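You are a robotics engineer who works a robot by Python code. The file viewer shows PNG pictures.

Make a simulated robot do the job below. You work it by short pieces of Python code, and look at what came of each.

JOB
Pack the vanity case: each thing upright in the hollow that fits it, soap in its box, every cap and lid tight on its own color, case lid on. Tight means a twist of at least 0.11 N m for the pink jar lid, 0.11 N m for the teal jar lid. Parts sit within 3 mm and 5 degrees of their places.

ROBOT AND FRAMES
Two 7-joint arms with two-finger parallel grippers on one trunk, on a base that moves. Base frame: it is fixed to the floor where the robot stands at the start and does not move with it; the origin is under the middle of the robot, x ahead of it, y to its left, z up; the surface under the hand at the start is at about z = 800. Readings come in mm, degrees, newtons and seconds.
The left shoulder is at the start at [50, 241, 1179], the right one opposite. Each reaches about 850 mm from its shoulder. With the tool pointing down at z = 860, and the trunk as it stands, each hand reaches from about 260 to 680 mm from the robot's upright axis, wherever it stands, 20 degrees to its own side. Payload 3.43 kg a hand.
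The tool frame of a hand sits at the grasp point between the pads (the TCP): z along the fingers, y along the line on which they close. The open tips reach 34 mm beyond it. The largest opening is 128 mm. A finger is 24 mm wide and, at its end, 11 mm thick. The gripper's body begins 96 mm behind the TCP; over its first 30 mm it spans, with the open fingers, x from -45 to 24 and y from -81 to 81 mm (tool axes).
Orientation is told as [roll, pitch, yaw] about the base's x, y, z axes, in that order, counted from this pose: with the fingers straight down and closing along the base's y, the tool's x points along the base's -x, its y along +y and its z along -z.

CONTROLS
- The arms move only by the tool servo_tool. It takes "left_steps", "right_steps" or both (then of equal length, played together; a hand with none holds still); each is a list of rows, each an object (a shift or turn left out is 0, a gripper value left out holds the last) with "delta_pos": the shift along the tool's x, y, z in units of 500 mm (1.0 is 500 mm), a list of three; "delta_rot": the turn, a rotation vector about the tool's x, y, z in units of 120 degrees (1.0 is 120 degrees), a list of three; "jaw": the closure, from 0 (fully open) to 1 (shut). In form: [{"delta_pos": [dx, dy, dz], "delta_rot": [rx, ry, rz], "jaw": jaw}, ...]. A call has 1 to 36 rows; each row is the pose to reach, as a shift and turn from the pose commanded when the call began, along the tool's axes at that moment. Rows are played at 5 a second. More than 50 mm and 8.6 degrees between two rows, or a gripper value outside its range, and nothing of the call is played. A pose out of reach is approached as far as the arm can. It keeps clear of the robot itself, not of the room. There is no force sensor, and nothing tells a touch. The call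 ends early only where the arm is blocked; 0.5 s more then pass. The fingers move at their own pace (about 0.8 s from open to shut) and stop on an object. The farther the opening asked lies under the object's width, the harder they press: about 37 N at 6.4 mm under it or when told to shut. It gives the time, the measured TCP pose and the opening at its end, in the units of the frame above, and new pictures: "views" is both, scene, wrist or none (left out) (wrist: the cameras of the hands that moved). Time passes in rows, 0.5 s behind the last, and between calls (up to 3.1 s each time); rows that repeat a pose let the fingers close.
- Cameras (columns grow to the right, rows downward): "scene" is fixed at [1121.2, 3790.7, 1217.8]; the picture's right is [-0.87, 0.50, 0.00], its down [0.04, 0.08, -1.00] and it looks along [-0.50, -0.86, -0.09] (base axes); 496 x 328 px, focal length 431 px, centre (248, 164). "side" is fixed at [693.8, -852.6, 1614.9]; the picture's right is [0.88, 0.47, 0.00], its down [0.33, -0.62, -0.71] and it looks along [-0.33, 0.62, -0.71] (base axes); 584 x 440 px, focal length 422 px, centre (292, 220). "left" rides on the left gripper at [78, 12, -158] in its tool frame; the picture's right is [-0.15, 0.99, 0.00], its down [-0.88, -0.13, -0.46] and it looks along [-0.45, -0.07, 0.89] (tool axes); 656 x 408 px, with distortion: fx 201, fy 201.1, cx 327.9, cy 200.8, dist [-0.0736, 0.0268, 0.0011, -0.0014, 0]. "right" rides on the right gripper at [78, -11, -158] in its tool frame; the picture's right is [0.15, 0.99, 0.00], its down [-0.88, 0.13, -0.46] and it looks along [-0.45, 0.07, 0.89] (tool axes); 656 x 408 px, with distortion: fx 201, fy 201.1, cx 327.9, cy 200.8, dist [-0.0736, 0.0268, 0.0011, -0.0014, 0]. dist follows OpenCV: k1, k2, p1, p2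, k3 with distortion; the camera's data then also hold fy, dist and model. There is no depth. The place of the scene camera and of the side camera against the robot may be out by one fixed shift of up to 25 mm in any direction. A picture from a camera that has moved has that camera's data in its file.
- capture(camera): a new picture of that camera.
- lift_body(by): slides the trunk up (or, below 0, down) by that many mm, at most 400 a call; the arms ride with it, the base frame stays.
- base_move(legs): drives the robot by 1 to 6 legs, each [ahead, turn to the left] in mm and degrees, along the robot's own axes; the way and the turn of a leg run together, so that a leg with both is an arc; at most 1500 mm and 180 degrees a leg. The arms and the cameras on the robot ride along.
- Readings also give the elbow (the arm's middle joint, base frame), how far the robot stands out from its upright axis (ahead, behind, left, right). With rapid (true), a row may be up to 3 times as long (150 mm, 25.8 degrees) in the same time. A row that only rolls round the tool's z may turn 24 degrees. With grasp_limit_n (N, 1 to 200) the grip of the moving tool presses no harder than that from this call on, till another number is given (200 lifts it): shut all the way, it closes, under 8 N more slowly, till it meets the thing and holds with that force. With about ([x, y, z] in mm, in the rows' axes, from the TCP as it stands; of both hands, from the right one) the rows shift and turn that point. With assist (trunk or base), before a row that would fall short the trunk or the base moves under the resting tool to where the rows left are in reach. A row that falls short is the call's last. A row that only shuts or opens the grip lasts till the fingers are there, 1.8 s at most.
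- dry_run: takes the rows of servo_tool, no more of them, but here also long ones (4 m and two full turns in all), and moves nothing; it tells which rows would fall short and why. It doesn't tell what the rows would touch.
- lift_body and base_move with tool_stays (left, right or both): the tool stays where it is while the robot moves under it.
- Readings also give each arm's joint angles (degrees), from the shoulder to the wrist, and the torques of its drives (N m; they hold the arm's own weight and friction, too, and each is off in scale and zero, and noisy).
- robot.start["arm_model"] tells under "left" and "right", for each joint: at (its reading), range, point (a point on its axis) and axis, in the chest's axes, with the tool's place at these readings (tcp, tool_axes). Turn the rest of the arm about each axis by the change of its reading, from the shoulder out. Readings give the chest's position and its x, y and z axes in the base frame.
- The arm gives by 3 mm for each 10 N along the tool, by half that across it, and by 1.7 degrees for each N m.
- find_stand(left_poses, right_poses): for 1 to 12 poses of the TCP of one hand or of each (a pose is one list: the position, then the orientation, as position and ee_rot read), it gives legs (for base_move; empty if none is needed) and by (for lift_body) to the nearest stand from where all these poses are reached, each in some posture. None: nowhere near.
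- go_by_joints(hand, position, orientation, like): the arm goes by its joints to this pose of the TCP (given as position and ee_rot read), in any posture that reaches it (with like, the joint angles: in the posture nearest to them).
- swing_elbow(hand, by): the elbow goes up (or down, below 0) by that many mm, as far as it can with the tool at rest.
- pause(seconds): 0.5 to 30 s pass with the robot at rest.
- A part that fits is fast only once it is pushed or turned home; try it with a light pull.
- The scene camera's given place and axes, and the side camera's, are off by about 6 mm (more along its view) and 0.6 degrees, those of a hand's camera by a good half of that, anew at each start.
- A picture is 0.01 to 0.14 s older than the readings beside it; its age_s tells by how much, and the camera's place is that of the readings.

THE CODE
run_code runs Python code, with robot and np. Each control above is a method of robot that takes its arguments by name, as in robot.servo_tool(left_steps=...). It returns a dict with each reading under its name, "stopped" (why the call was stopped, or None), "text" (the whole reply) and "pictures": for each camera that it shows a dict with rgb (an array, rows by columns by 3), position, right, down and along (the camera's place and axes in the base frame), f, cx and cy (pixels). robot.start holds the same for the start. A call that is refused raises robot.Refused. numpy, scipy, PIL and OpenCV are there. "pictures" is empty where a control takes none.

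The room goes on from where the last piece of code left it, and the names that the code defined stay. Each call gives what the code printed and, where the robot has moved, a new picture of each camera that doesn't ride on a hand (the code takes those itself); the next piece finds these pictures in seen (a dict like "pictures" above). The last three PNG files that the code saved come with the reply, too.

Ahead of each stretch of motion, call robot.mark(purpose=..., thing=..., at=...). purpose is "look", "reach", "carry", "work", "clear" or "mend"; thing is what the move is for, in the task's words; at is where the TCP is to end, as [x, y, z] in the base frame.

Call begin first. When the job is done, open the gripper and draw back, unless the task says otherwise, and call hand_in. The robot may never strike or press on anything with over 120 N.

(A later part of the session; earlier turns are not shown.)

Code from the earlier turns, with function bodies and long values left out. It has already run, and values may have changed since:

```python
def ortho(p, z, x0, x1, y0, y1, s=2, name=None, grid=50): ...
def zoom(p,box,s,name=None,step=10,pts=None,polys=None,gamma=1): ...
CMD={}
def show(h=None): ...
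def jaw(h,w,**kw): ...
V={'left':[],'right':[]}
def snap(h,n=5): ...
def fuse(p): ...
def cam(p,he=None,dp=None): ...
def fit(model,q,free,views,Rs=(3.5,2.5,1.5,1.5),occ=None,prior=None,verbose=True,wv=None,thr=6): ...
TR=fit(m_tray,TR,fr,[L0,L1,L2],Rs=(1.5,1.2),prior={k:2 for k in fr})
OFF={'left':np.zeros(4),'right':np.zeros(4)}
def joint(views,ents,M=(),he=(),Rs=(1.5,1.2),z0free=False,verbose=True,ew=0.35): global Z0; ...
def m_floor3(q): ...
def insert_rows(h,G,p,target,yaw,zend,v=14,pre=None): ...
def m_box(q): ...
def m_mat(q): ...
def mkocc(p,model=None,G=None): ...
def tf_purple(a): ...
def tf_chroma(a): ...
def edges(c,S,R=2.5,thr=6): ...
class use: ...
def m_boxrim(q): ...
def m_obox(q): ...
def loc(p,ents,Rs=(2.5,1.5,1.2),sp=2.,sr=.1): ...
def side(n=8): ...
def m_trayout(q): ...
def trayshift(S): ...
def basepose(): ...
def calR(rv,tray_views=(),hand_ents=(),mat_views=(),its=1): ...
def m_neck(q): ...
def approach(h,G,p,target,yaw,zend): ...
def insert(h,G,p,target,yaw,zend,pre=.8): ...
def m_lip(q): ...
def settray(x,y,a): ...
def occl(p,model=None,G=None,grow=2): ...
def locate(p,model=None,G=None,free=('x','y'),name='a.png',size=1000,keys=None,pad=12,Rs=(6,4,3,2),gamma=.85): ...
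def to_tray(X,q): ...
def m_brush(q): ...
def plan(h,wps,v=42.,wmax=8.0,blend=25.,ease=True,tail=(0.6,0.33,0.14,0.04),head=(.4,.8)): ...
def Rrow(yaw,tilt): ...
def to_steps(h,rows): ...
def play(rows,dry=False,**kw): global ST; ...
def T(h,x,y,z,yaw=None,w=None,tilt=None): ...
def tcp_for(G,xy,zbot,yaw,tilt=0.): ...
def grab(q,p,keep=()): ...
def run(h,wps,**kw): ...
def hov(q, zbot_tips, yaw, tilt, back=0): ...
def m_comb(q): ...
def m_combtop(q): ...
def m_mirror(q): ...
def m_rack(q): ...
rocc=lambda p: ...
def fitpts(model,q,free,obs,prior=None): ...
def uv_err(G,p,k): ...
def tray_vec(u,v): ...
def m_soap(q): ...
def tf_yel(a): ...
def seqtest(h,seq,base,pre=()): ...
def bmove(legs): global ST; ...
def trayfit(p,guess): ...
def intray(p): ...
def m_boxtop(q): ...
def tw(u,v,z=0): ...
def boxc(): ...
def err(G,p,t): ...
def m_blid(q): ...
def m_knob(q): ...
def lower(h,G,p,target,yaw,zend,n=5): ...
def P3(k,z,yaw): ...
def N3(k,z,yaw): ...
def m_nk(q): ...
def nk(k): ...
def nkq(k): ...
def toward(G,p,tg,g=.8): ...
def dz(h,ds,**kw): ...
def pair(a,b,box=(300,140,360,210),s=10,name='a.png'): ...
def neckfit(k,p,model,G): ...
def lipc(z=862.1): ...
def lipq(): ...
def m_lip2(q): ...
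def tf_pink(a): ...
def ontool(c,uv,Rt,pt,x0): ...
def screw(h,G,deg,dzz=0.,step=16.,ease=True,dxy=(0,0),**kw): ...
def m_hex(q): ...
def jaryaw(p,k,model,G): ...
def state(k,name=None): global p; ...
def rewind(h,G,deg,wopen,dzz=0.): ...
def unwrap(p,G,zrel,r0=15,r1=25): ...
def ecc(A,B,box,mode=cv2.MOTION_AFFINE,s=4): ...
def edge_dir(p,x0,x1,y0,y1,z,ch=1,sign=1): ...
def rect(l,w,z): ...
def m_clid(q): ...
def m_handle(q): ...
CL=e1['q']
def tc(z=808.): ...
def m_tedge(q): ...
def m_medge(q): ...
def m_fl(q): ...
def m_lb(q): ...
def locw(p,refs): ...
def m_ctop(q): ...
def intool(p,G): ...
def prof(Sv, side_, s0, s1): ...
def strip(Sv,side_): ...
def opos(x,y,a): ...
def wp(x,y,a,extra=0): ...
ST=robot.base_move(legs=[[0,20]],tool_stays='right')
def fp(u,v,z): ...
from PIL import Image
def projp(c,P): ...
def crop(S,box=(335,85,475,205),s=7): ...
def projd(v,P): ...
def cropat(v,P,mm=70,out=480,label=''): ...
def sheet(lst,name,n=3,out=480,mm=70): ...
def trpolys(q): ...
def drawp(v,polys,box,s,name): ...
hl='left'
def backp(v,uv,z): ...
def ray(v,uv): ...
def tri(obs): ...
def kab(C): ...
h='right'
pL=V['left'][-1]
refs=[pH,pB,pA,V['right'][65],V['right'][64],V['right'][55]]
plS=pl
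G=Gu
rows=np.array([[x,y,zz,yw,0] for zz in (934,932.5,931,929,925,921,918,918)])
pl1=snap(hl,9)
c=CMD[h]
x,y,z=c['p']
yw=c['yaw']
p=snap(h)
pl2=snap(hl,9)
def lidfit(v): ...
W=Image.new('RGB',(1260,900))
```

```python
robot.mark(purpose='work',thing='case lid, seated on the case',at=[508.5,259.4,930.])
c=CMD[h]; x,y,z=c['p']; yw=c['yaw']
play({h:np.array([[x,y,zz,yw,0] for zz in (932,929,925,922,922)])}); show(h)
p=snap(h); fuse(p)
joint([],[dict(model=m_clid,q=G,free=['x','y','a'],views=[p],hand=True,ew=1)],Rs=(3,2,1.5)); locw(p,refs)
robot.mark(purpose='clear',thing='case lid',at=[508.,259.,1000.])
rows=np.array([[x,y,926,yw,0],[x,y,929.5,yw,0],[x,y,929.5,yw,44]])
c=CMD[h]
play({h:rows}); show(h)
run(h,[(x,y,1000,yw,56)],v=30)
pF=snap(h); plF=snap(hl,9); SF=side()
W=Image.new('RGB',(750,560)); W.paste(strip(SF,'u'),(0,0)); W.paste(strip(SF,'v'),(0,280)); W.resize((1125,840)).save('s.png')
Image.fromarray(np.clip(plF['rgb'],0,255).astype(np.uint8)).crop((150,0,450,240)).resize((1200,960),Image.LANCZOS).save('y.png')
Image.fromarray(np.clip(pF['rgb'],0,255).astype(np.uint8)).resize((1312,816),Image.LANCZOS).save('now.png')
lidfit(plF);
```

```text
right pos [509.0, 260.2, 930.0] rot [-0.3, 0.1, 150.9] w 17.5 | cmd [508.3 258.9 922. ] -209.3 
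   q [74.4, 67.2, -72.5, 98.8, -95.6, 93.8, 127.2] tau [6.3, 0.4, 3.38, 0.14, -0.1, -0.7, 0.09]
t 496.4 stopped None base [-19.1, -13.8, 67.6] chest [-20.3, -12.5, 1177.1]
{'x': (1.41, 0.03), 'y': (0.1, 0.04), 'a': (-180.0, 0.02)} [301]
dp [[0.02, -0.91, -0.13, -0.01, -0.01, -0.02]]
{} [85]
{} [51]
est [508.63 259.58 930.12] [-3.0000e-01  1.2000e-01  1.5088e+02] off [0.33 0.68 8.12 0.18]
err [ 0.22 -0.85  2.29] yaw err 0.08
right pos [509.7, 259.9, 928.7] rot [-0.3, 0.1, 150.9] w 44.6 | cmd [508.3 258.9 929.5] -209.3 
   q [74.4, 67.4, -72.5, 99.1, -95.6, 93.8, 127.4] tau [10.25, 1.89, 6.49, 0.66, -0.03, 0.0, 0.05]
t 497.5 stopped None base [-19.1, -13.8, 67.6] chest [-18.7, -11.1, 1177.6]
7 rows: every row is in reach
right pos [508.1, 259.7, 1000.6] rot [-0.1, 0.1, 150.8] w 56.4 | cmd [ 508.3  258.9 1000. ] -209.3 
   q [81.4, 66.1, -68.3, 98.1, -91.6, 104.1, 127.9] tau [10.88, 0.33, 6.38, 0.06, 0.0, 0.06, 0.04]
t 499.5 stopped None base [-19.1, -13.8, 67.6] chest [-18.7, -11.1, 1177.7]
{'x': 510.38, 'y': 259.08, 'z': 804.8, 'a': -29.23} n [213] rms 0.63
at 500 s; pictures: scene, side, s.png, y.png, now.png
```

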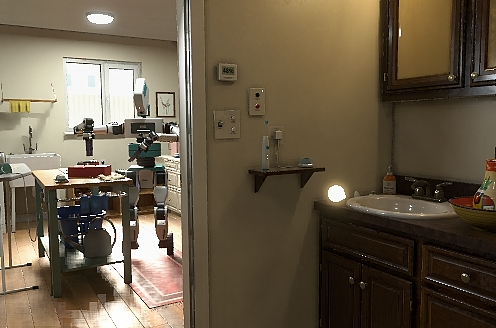

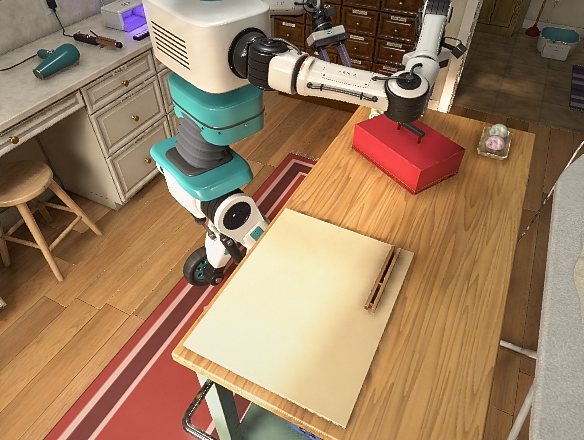

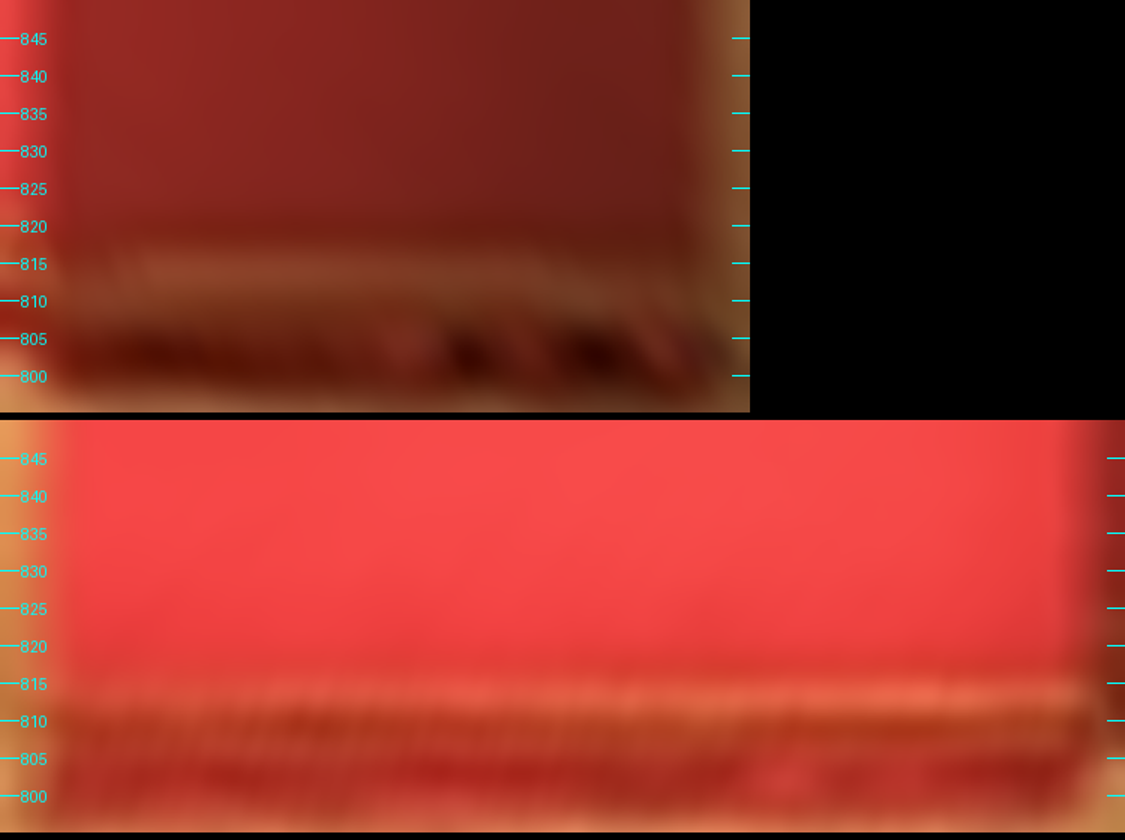

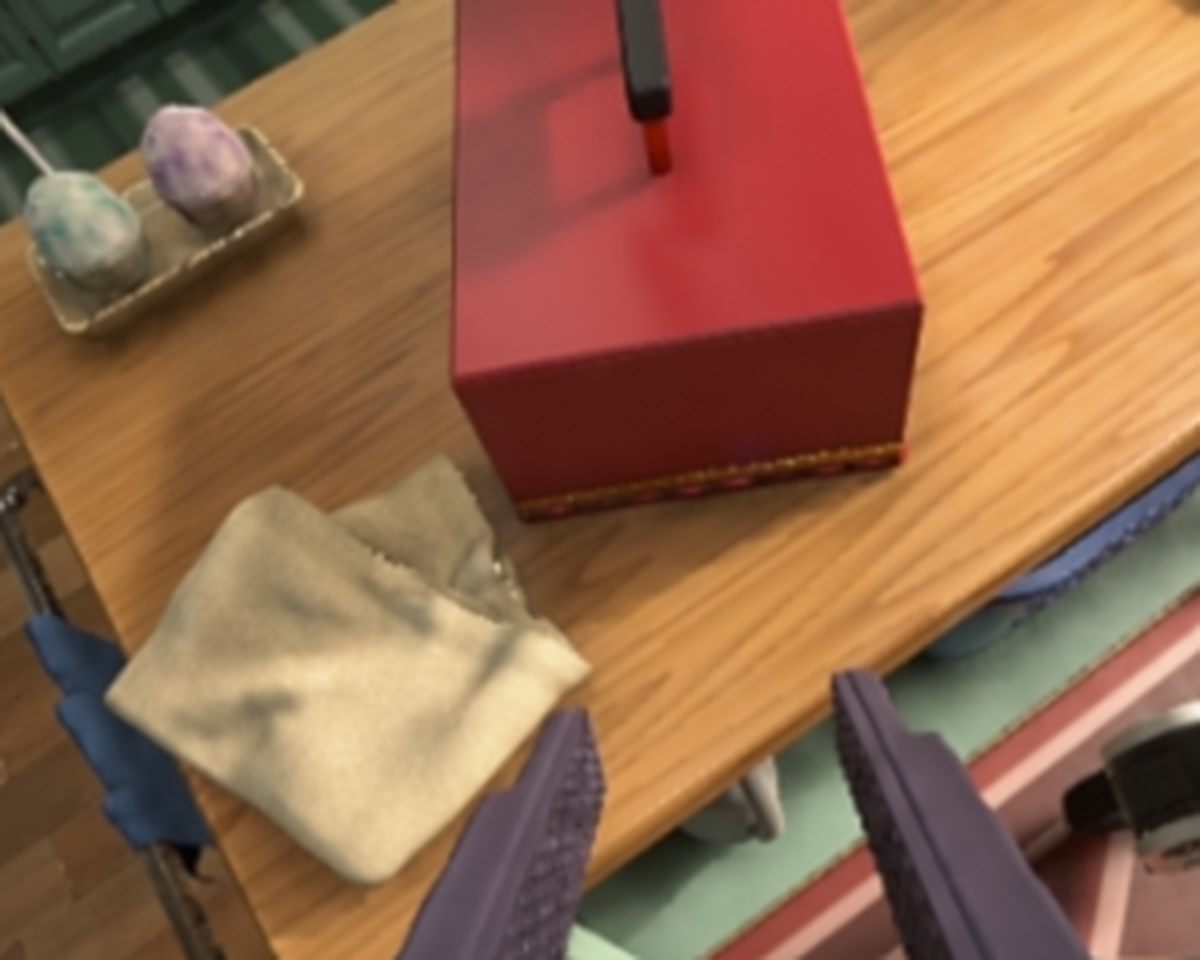

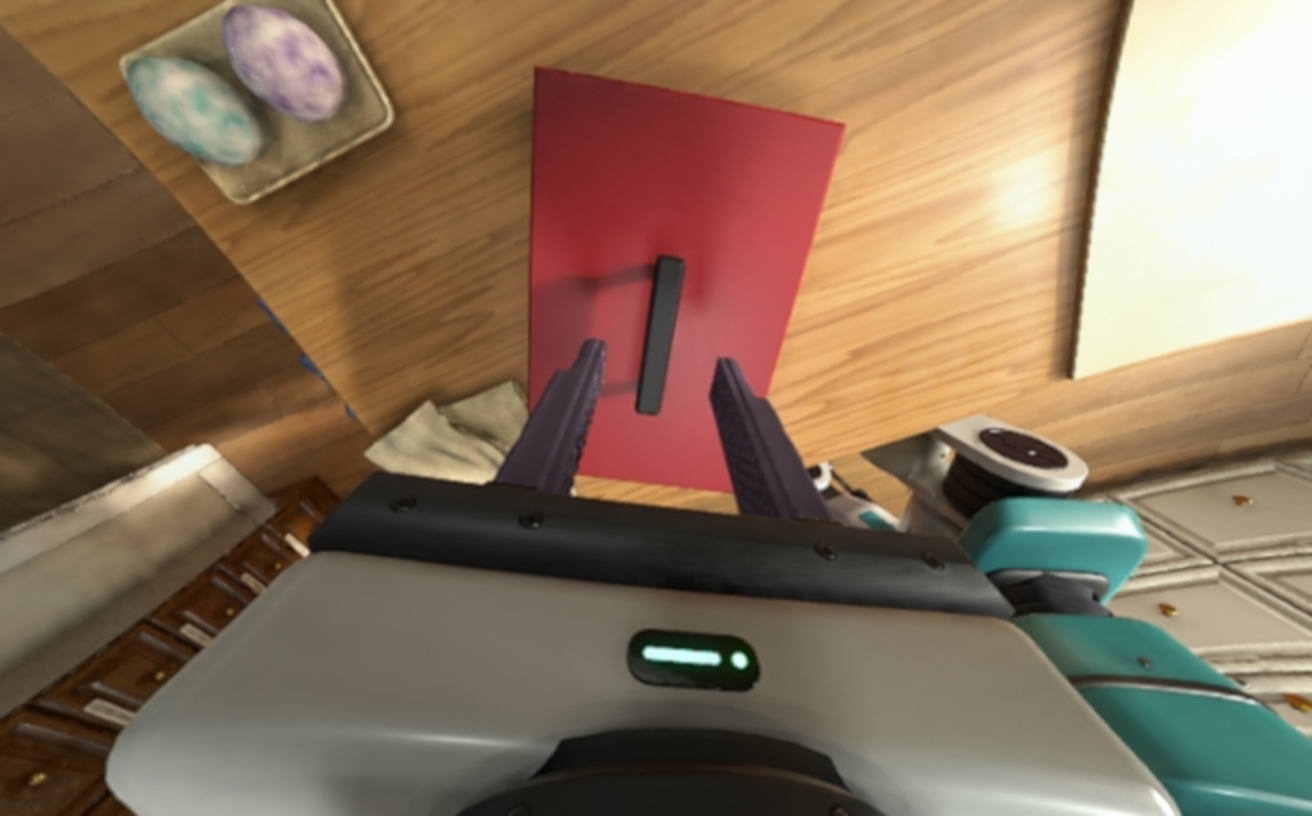

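```python
L0=V['left'][0]
fuse(plF); plF['dp']=pL['dp'].copy()
a=ortho(cam(L0),820,270,560,360,650,s=2.4,grid=20)
b=ortho(cam(plF),820,270,560,360,650,s=2.4,grid=20)
W=Image.new('RGB',(a.width*2+10,a.height)); W.paste(a,(0,0)); W.paste(b,(a.width+10,0)); W.save('o.png')
s0=robot.start['pictures']['side']
W=Image.new('RGB',(1400,900))
for i,v in enumerate((s0,SF)):
    W.paste(Image.fromarray(np.clip(v['rgb'],0,255).astype(np.uint8)).crop((170,70,550,440)).resize((700,682),Image.LANCZOS),(700*i,0))
W.crop((0,0,1400,682)).save('s.png')
```

```text
at 500 s; pictures: o.png, s.png
```

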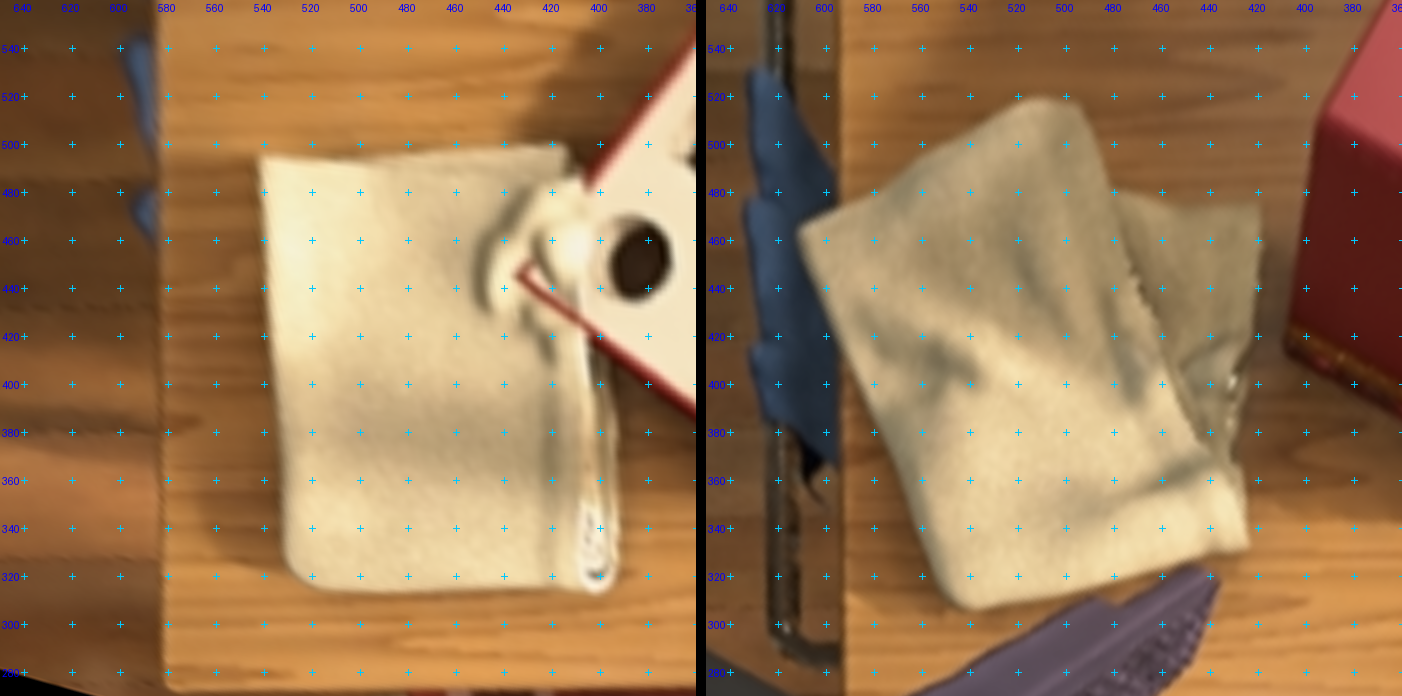

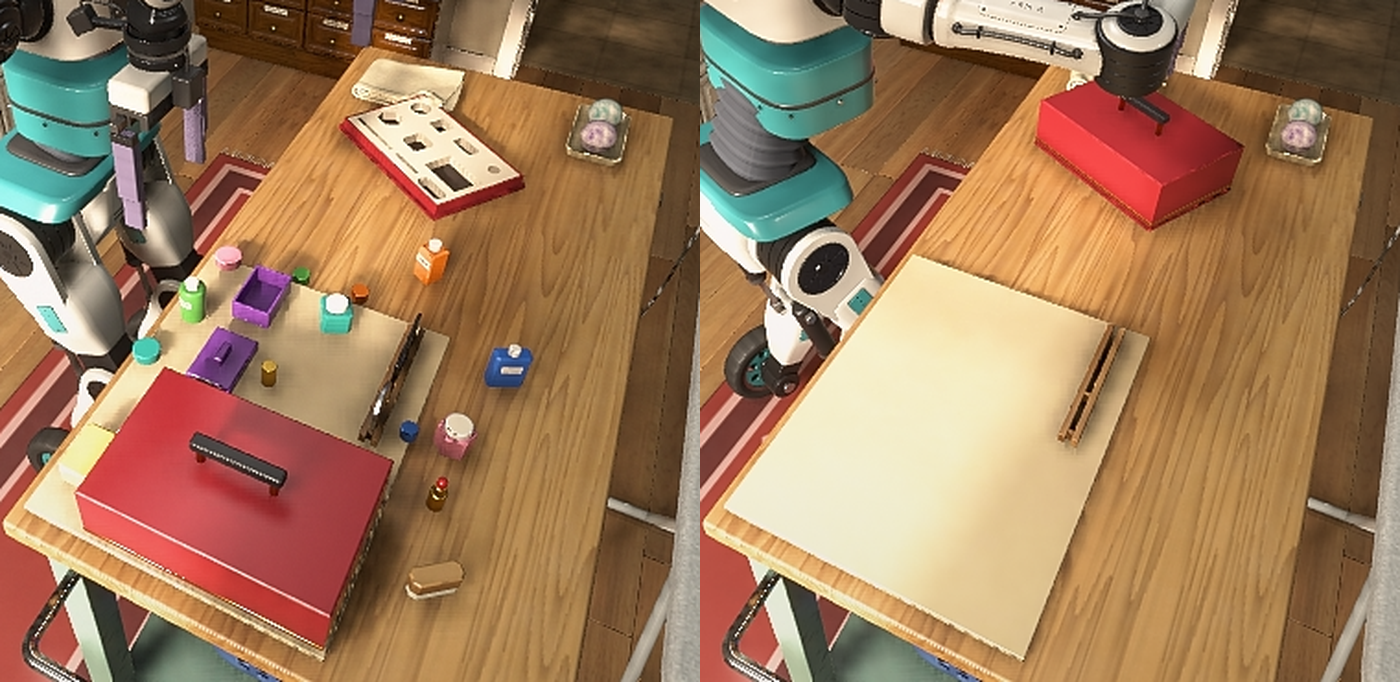

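```python
OFF[h]=np.array([-0.5,0.5,0.,0.])
robot.mark(purpose='mend',thing='towel, upper half put back in its place',at=[443.5,482.,852.])
ok=run(h,[T(h,446,474,975,-160,56),T(h,443.5,482,852,-158,56)],blend=40)
if ok:
    p=snap(h); pl=snap(hl)
    zoom(cam(p),(230,80,430,250),6,name='z.png'); zoom(cam(pl),(170,80,340,220),6,name='y.png')
```

```text
13 rows: every row is in reach
right pos [444.9, 481.1, 850.9] rot [0.0, 0.1, -158.3] w 56.4 | cmd [444.  481.5 852. ] -158.0 
   q [77.3, 18.2, -77.7, 38.0, -104.1, 85.4, 65.0] tau [17.12, 0.22, 3.68, 1.43, -0.09, -0.12, 0.06]
t 502.4 stopped None base [-19.2, -13.8, 67.6] chest [-18.8, -11.2, 1177.7]
at 502 s; pictures: scene, side, z.png, y.png
```

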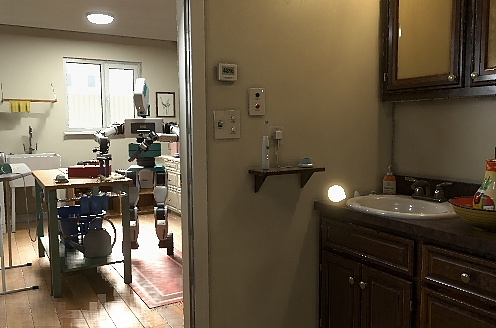

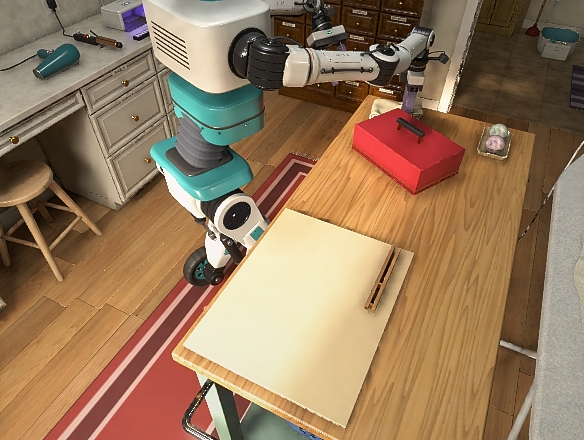

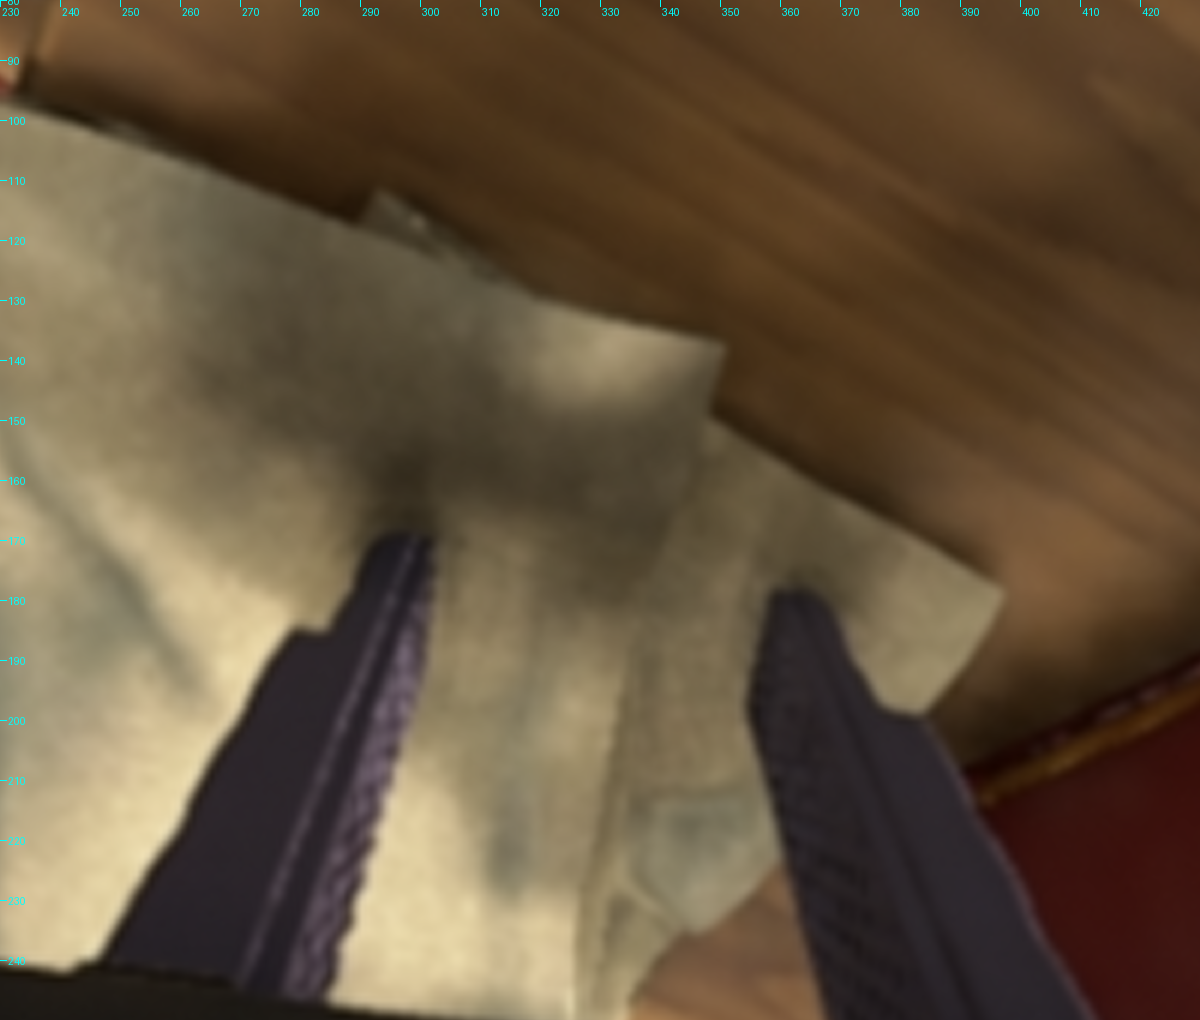

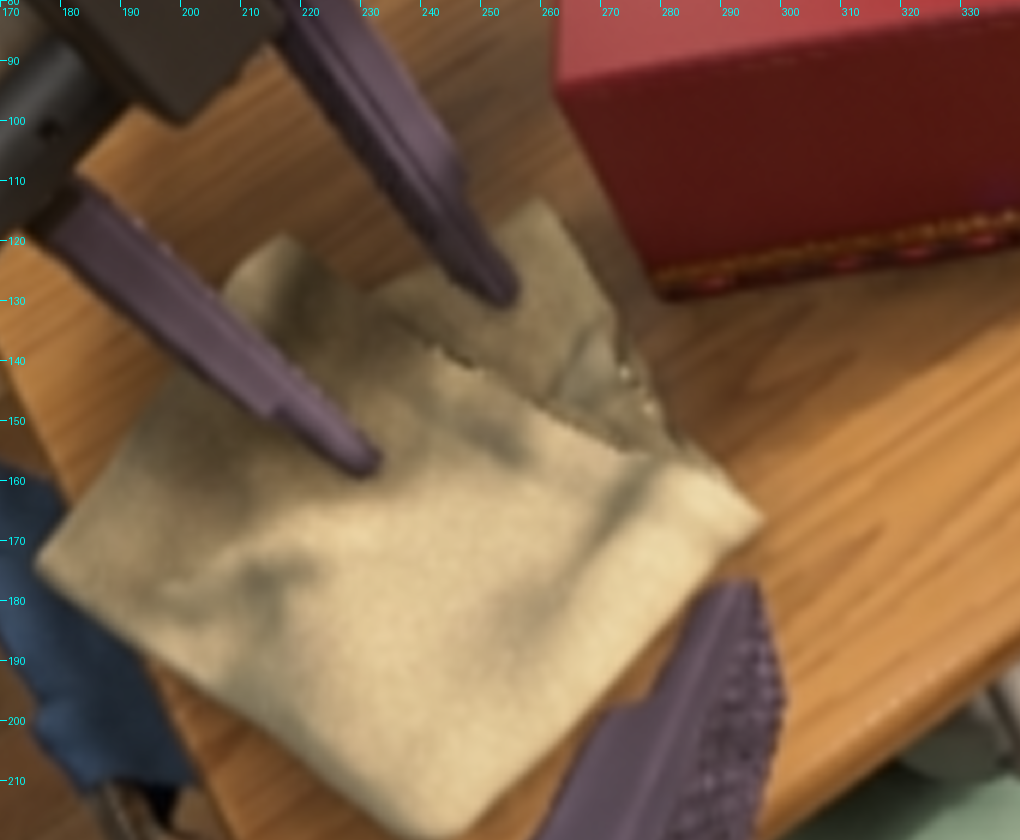

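```python
c=CMD[h]; x,y,z=c['p']; yw=c['yaw']
play({h:np.array([[x,y,z-3,yw,56],[x,y,z-4.5,yw,56],[x,y,z-4.5,yw,6]])},grasp_limit_n=15); show(h)
if ST['right_gripper_width']>6.8:
    run(h,[T(h,447,472,858,-165,6),T(h,449,456,856,-175,6)],v=11,blend=6)
p=snap(h); pl=snap(hl)
zoom(cam(p),(230,80,430,250),6,name='z.png'); zoom(cam(pl),(170,80,340,220),6,name='y.png')
```

```text
right pos [443.6, 482.4, 847.6] rot [-0.2, 0.2, -157.9] w 8.6 | cmd [444.  481.5 847.5] -158.0 
   q [77.0, 18.3, -77.7, 38.0, -104.0, 84.9, 64.5] tau [15.47, 0.71, 3.31, 1.0, -0.09, 0.12, 0.12]
t 506.3 stopped None base [-19.1, -13.8, 67.6] chest [-19.0, -11.2, 1177.7]
7 rows: every row is in reach
right pos [449.7, 457.1, 853.9] rot [0.0, 0.2, -175.0] w 8.0 | cmd [449.5 455.5 856. ] -175.0 
   q [75.8, 25.7, -76.9, 50.6, -104.3, 87.1, 86.4] tau [16.39, 0.84, 4.65, 1.31, -0.06, 0.05, 0.13]
t 508.1 stopped None base [-19.2, -13.8, 67.6] chest [-18.8, -11.2, 1177.7]
at 508 s; pictures: scene, side, z.png, y.png
```

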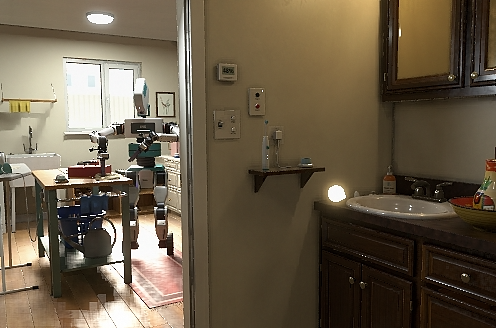

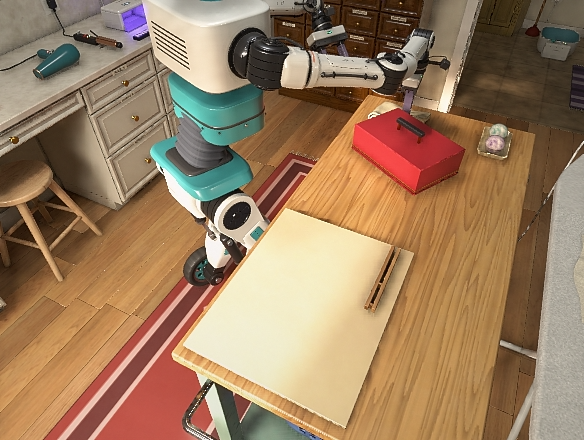

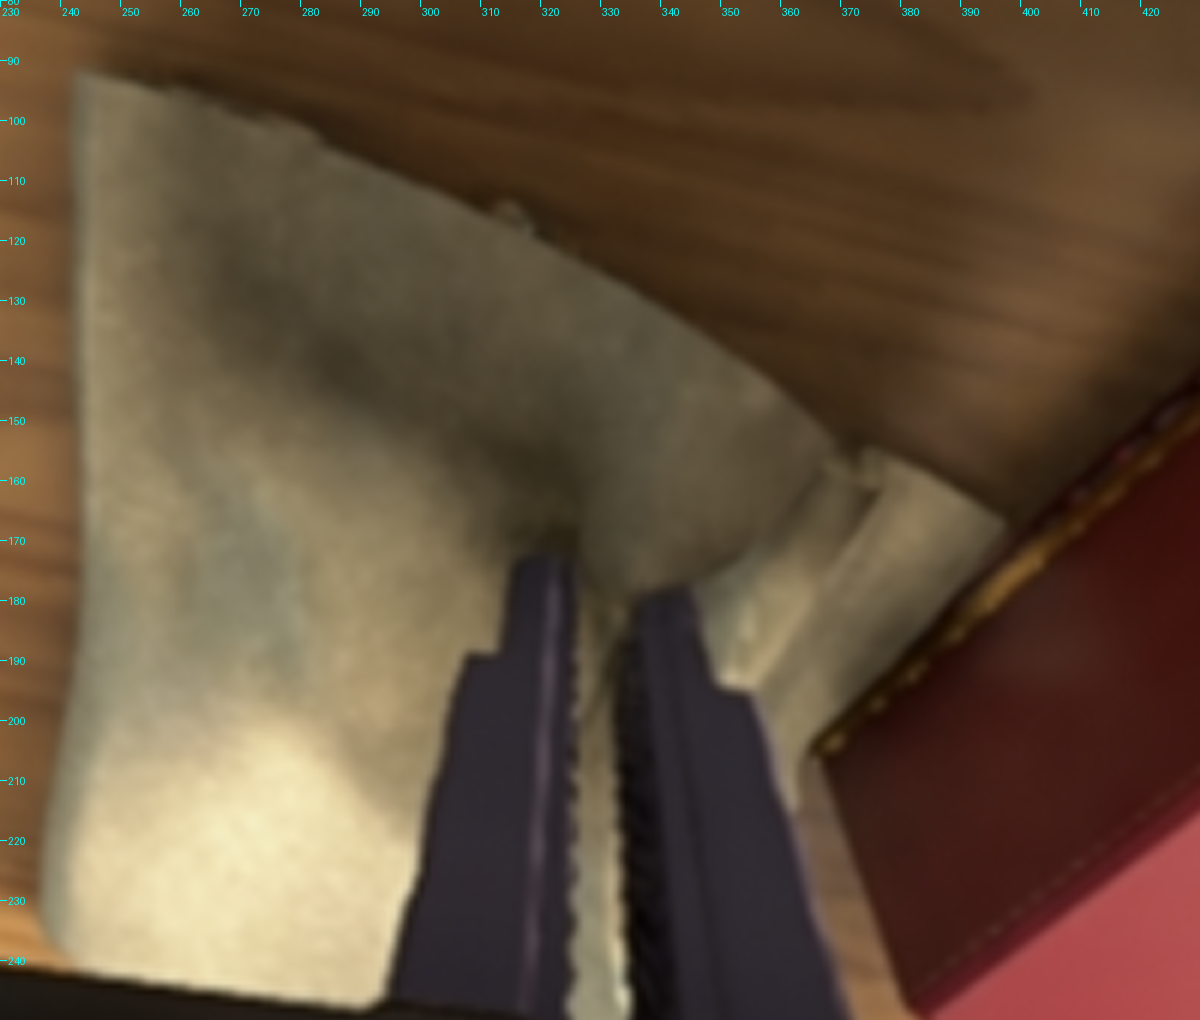

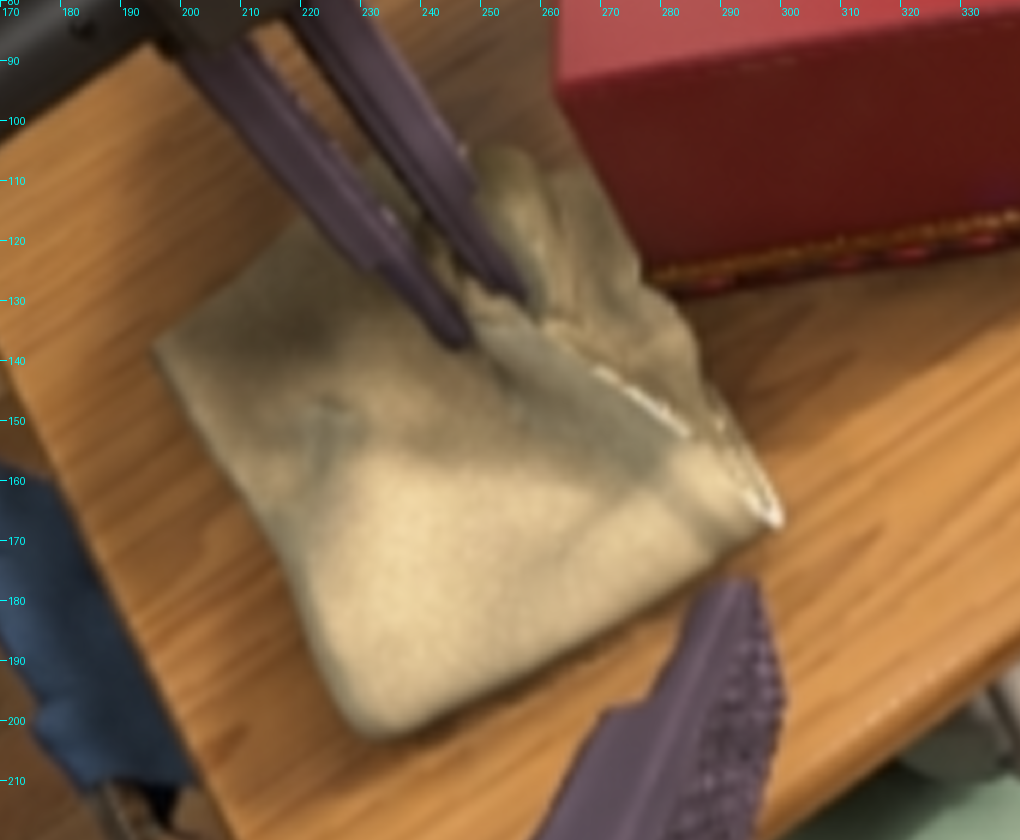

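```python
robot.mark(purpose='clear',thing='towel and vanity case',at=[430.,420.,1020.])
jaw(h,26,grasp_limit_n=200)
run(h,[T(h,448,460,930,-175,30),T(h,430,420,1020,-170,60)],blend=30)
pE=snap(h); plE=snap(hl,9); SE=side()
fuse(plE); plE['dp']=pL['dp'].copy()
a=ortho(cam(L0),820,270,560,360,650,s=2.4,grid=20); b=ortho(cam(plE),815,270,560,360,650,s=2.4,grid=20)
W=Image.new('RGB',(a.width*2+10,a.height)); W.paste(a,(0,0)); W.paste(b,(a.width+10,0)); W.save('o.png')
Image.fromarray(np.clip(plE['rgb'],0,255).astype(np.uint8)).crop((150,0,450,240)).resize((1200,960),Image.LANCZOS).save('y.png')
W=Image.new('RGB',(750,560)); W.paste(strip(SE,'u'),(0,0)); W.paste(strip(SE,'v'),(0,280)); W.resize((1125,840)).save('s.png')
lidfit(plE); show(hl)
print('tray shift',np.hypot(TR['x']-487.7,TR['y']-289.7),TR['a']+36.7)
```

```text
8 rows: every row is in reach
right pos [432.1, 420.1, 1018.5] rot [-0.2, 0.1, -169.7] w 59.2 | cmd [ 430.5  419.5 1020. ] -170.0 
   q [88.6, 33.8, -72.2, 68.8, -97.6, 105.2, 91.2] tau [16.16, -0.23, 5.83, 0.4, 0.02, 0.05, -0.02]
t 511.3 stopped None base [-19.1, -13.8, 67.6] chest [-18.8, -11.1, 1177.7]
{'x': 511.77, 'y': 257.96, 'z': 802.45, 'a': -28.67} n [212] rms 0.73
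left pos [213.8, 427.4, 949.7] rot [-0.1, 44.8, 150.9] w 59.7 | cmd [214.9 429.2 950. ] 151.3 
   q [72.4, 24.5, -74.8, 82.7, -75.3, 62.6, -47.8] tau [14.25, 0.12, 6.53, 2.01, 0.59, -0.54, -0.11]
t 511.3 stopped None base [-19.1, -13.8, 67.6] chest [-18.8, -11.1, 1177.7]
tray shift 36.07268700897218 7.653863821850557
at 511 s; pictures: scene, side, o.png, y.png, s.png
```

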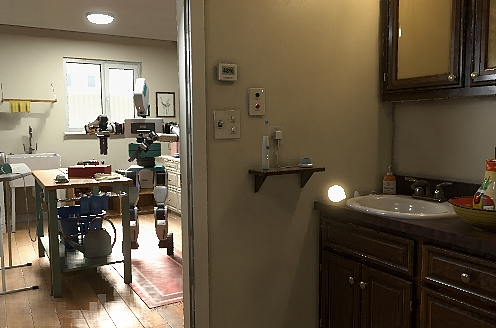

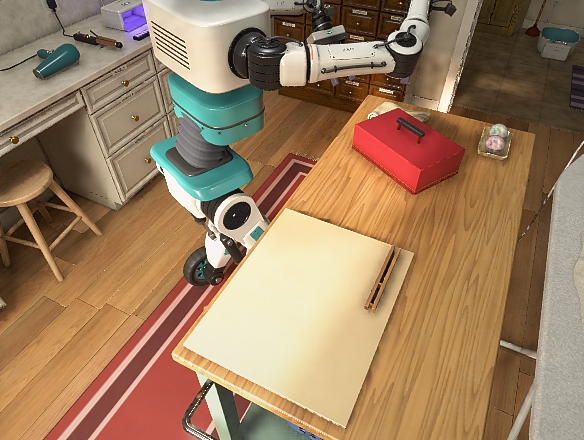

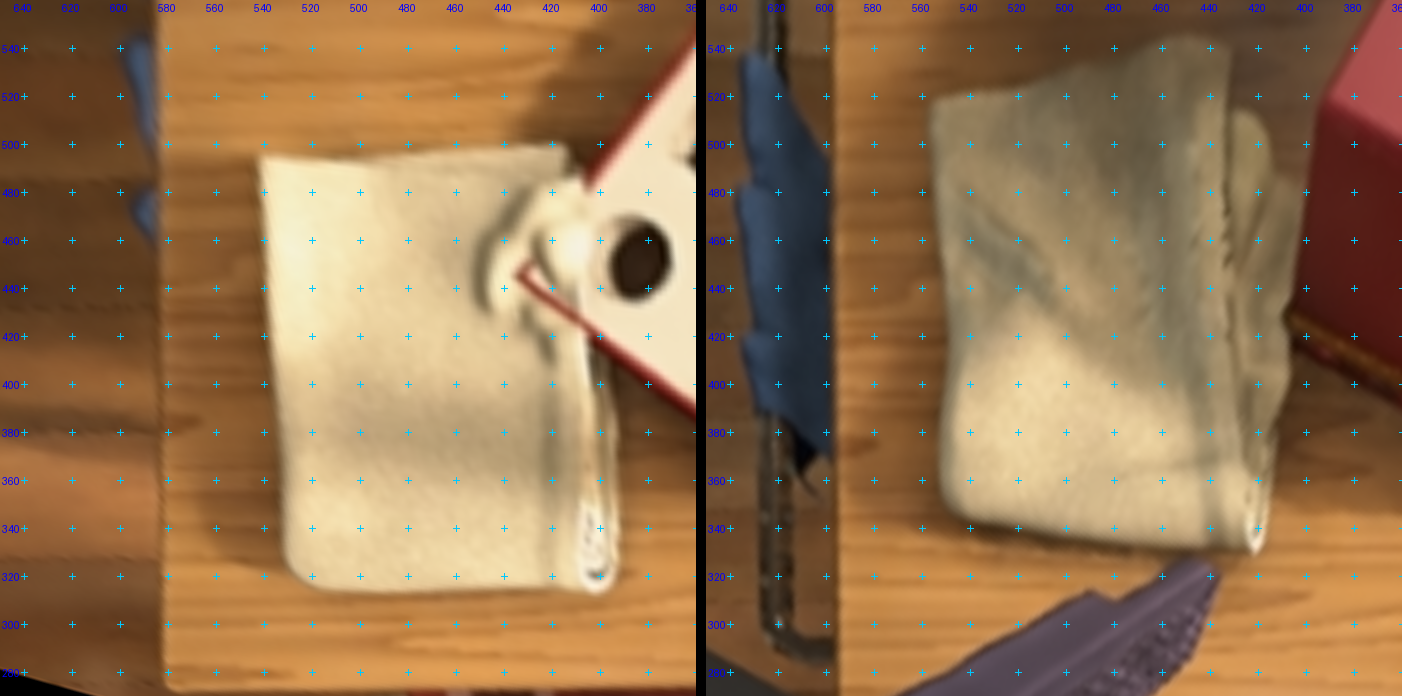

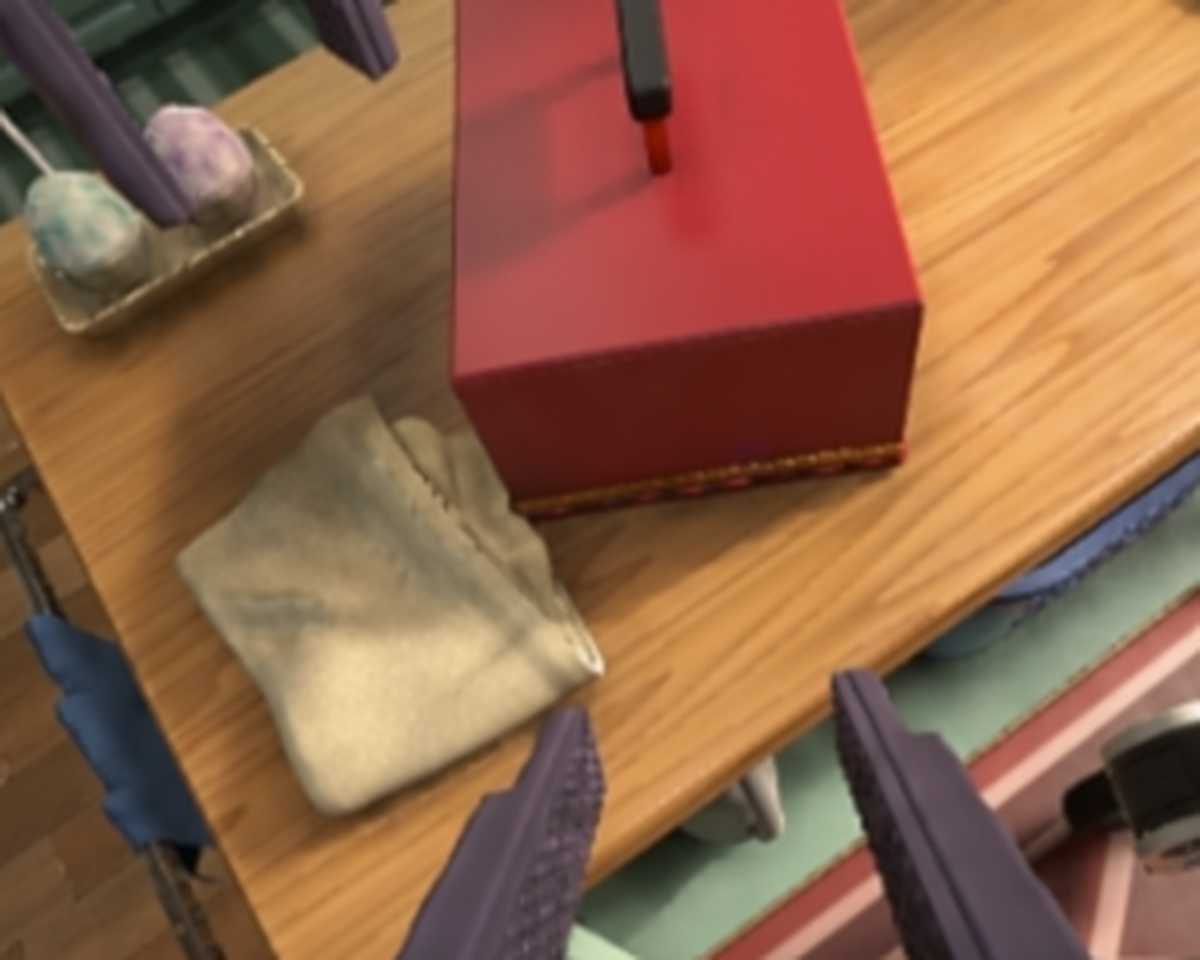

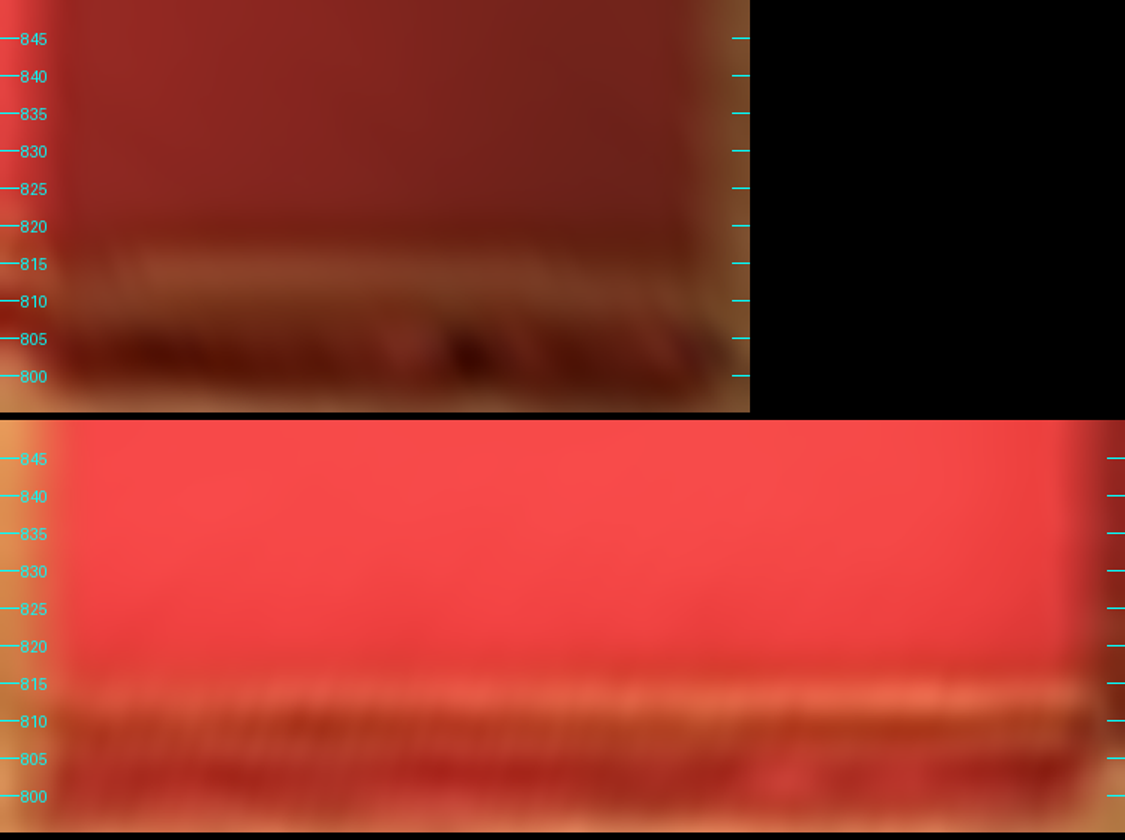

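Request:
hand_in()

```text
Handed in.
```

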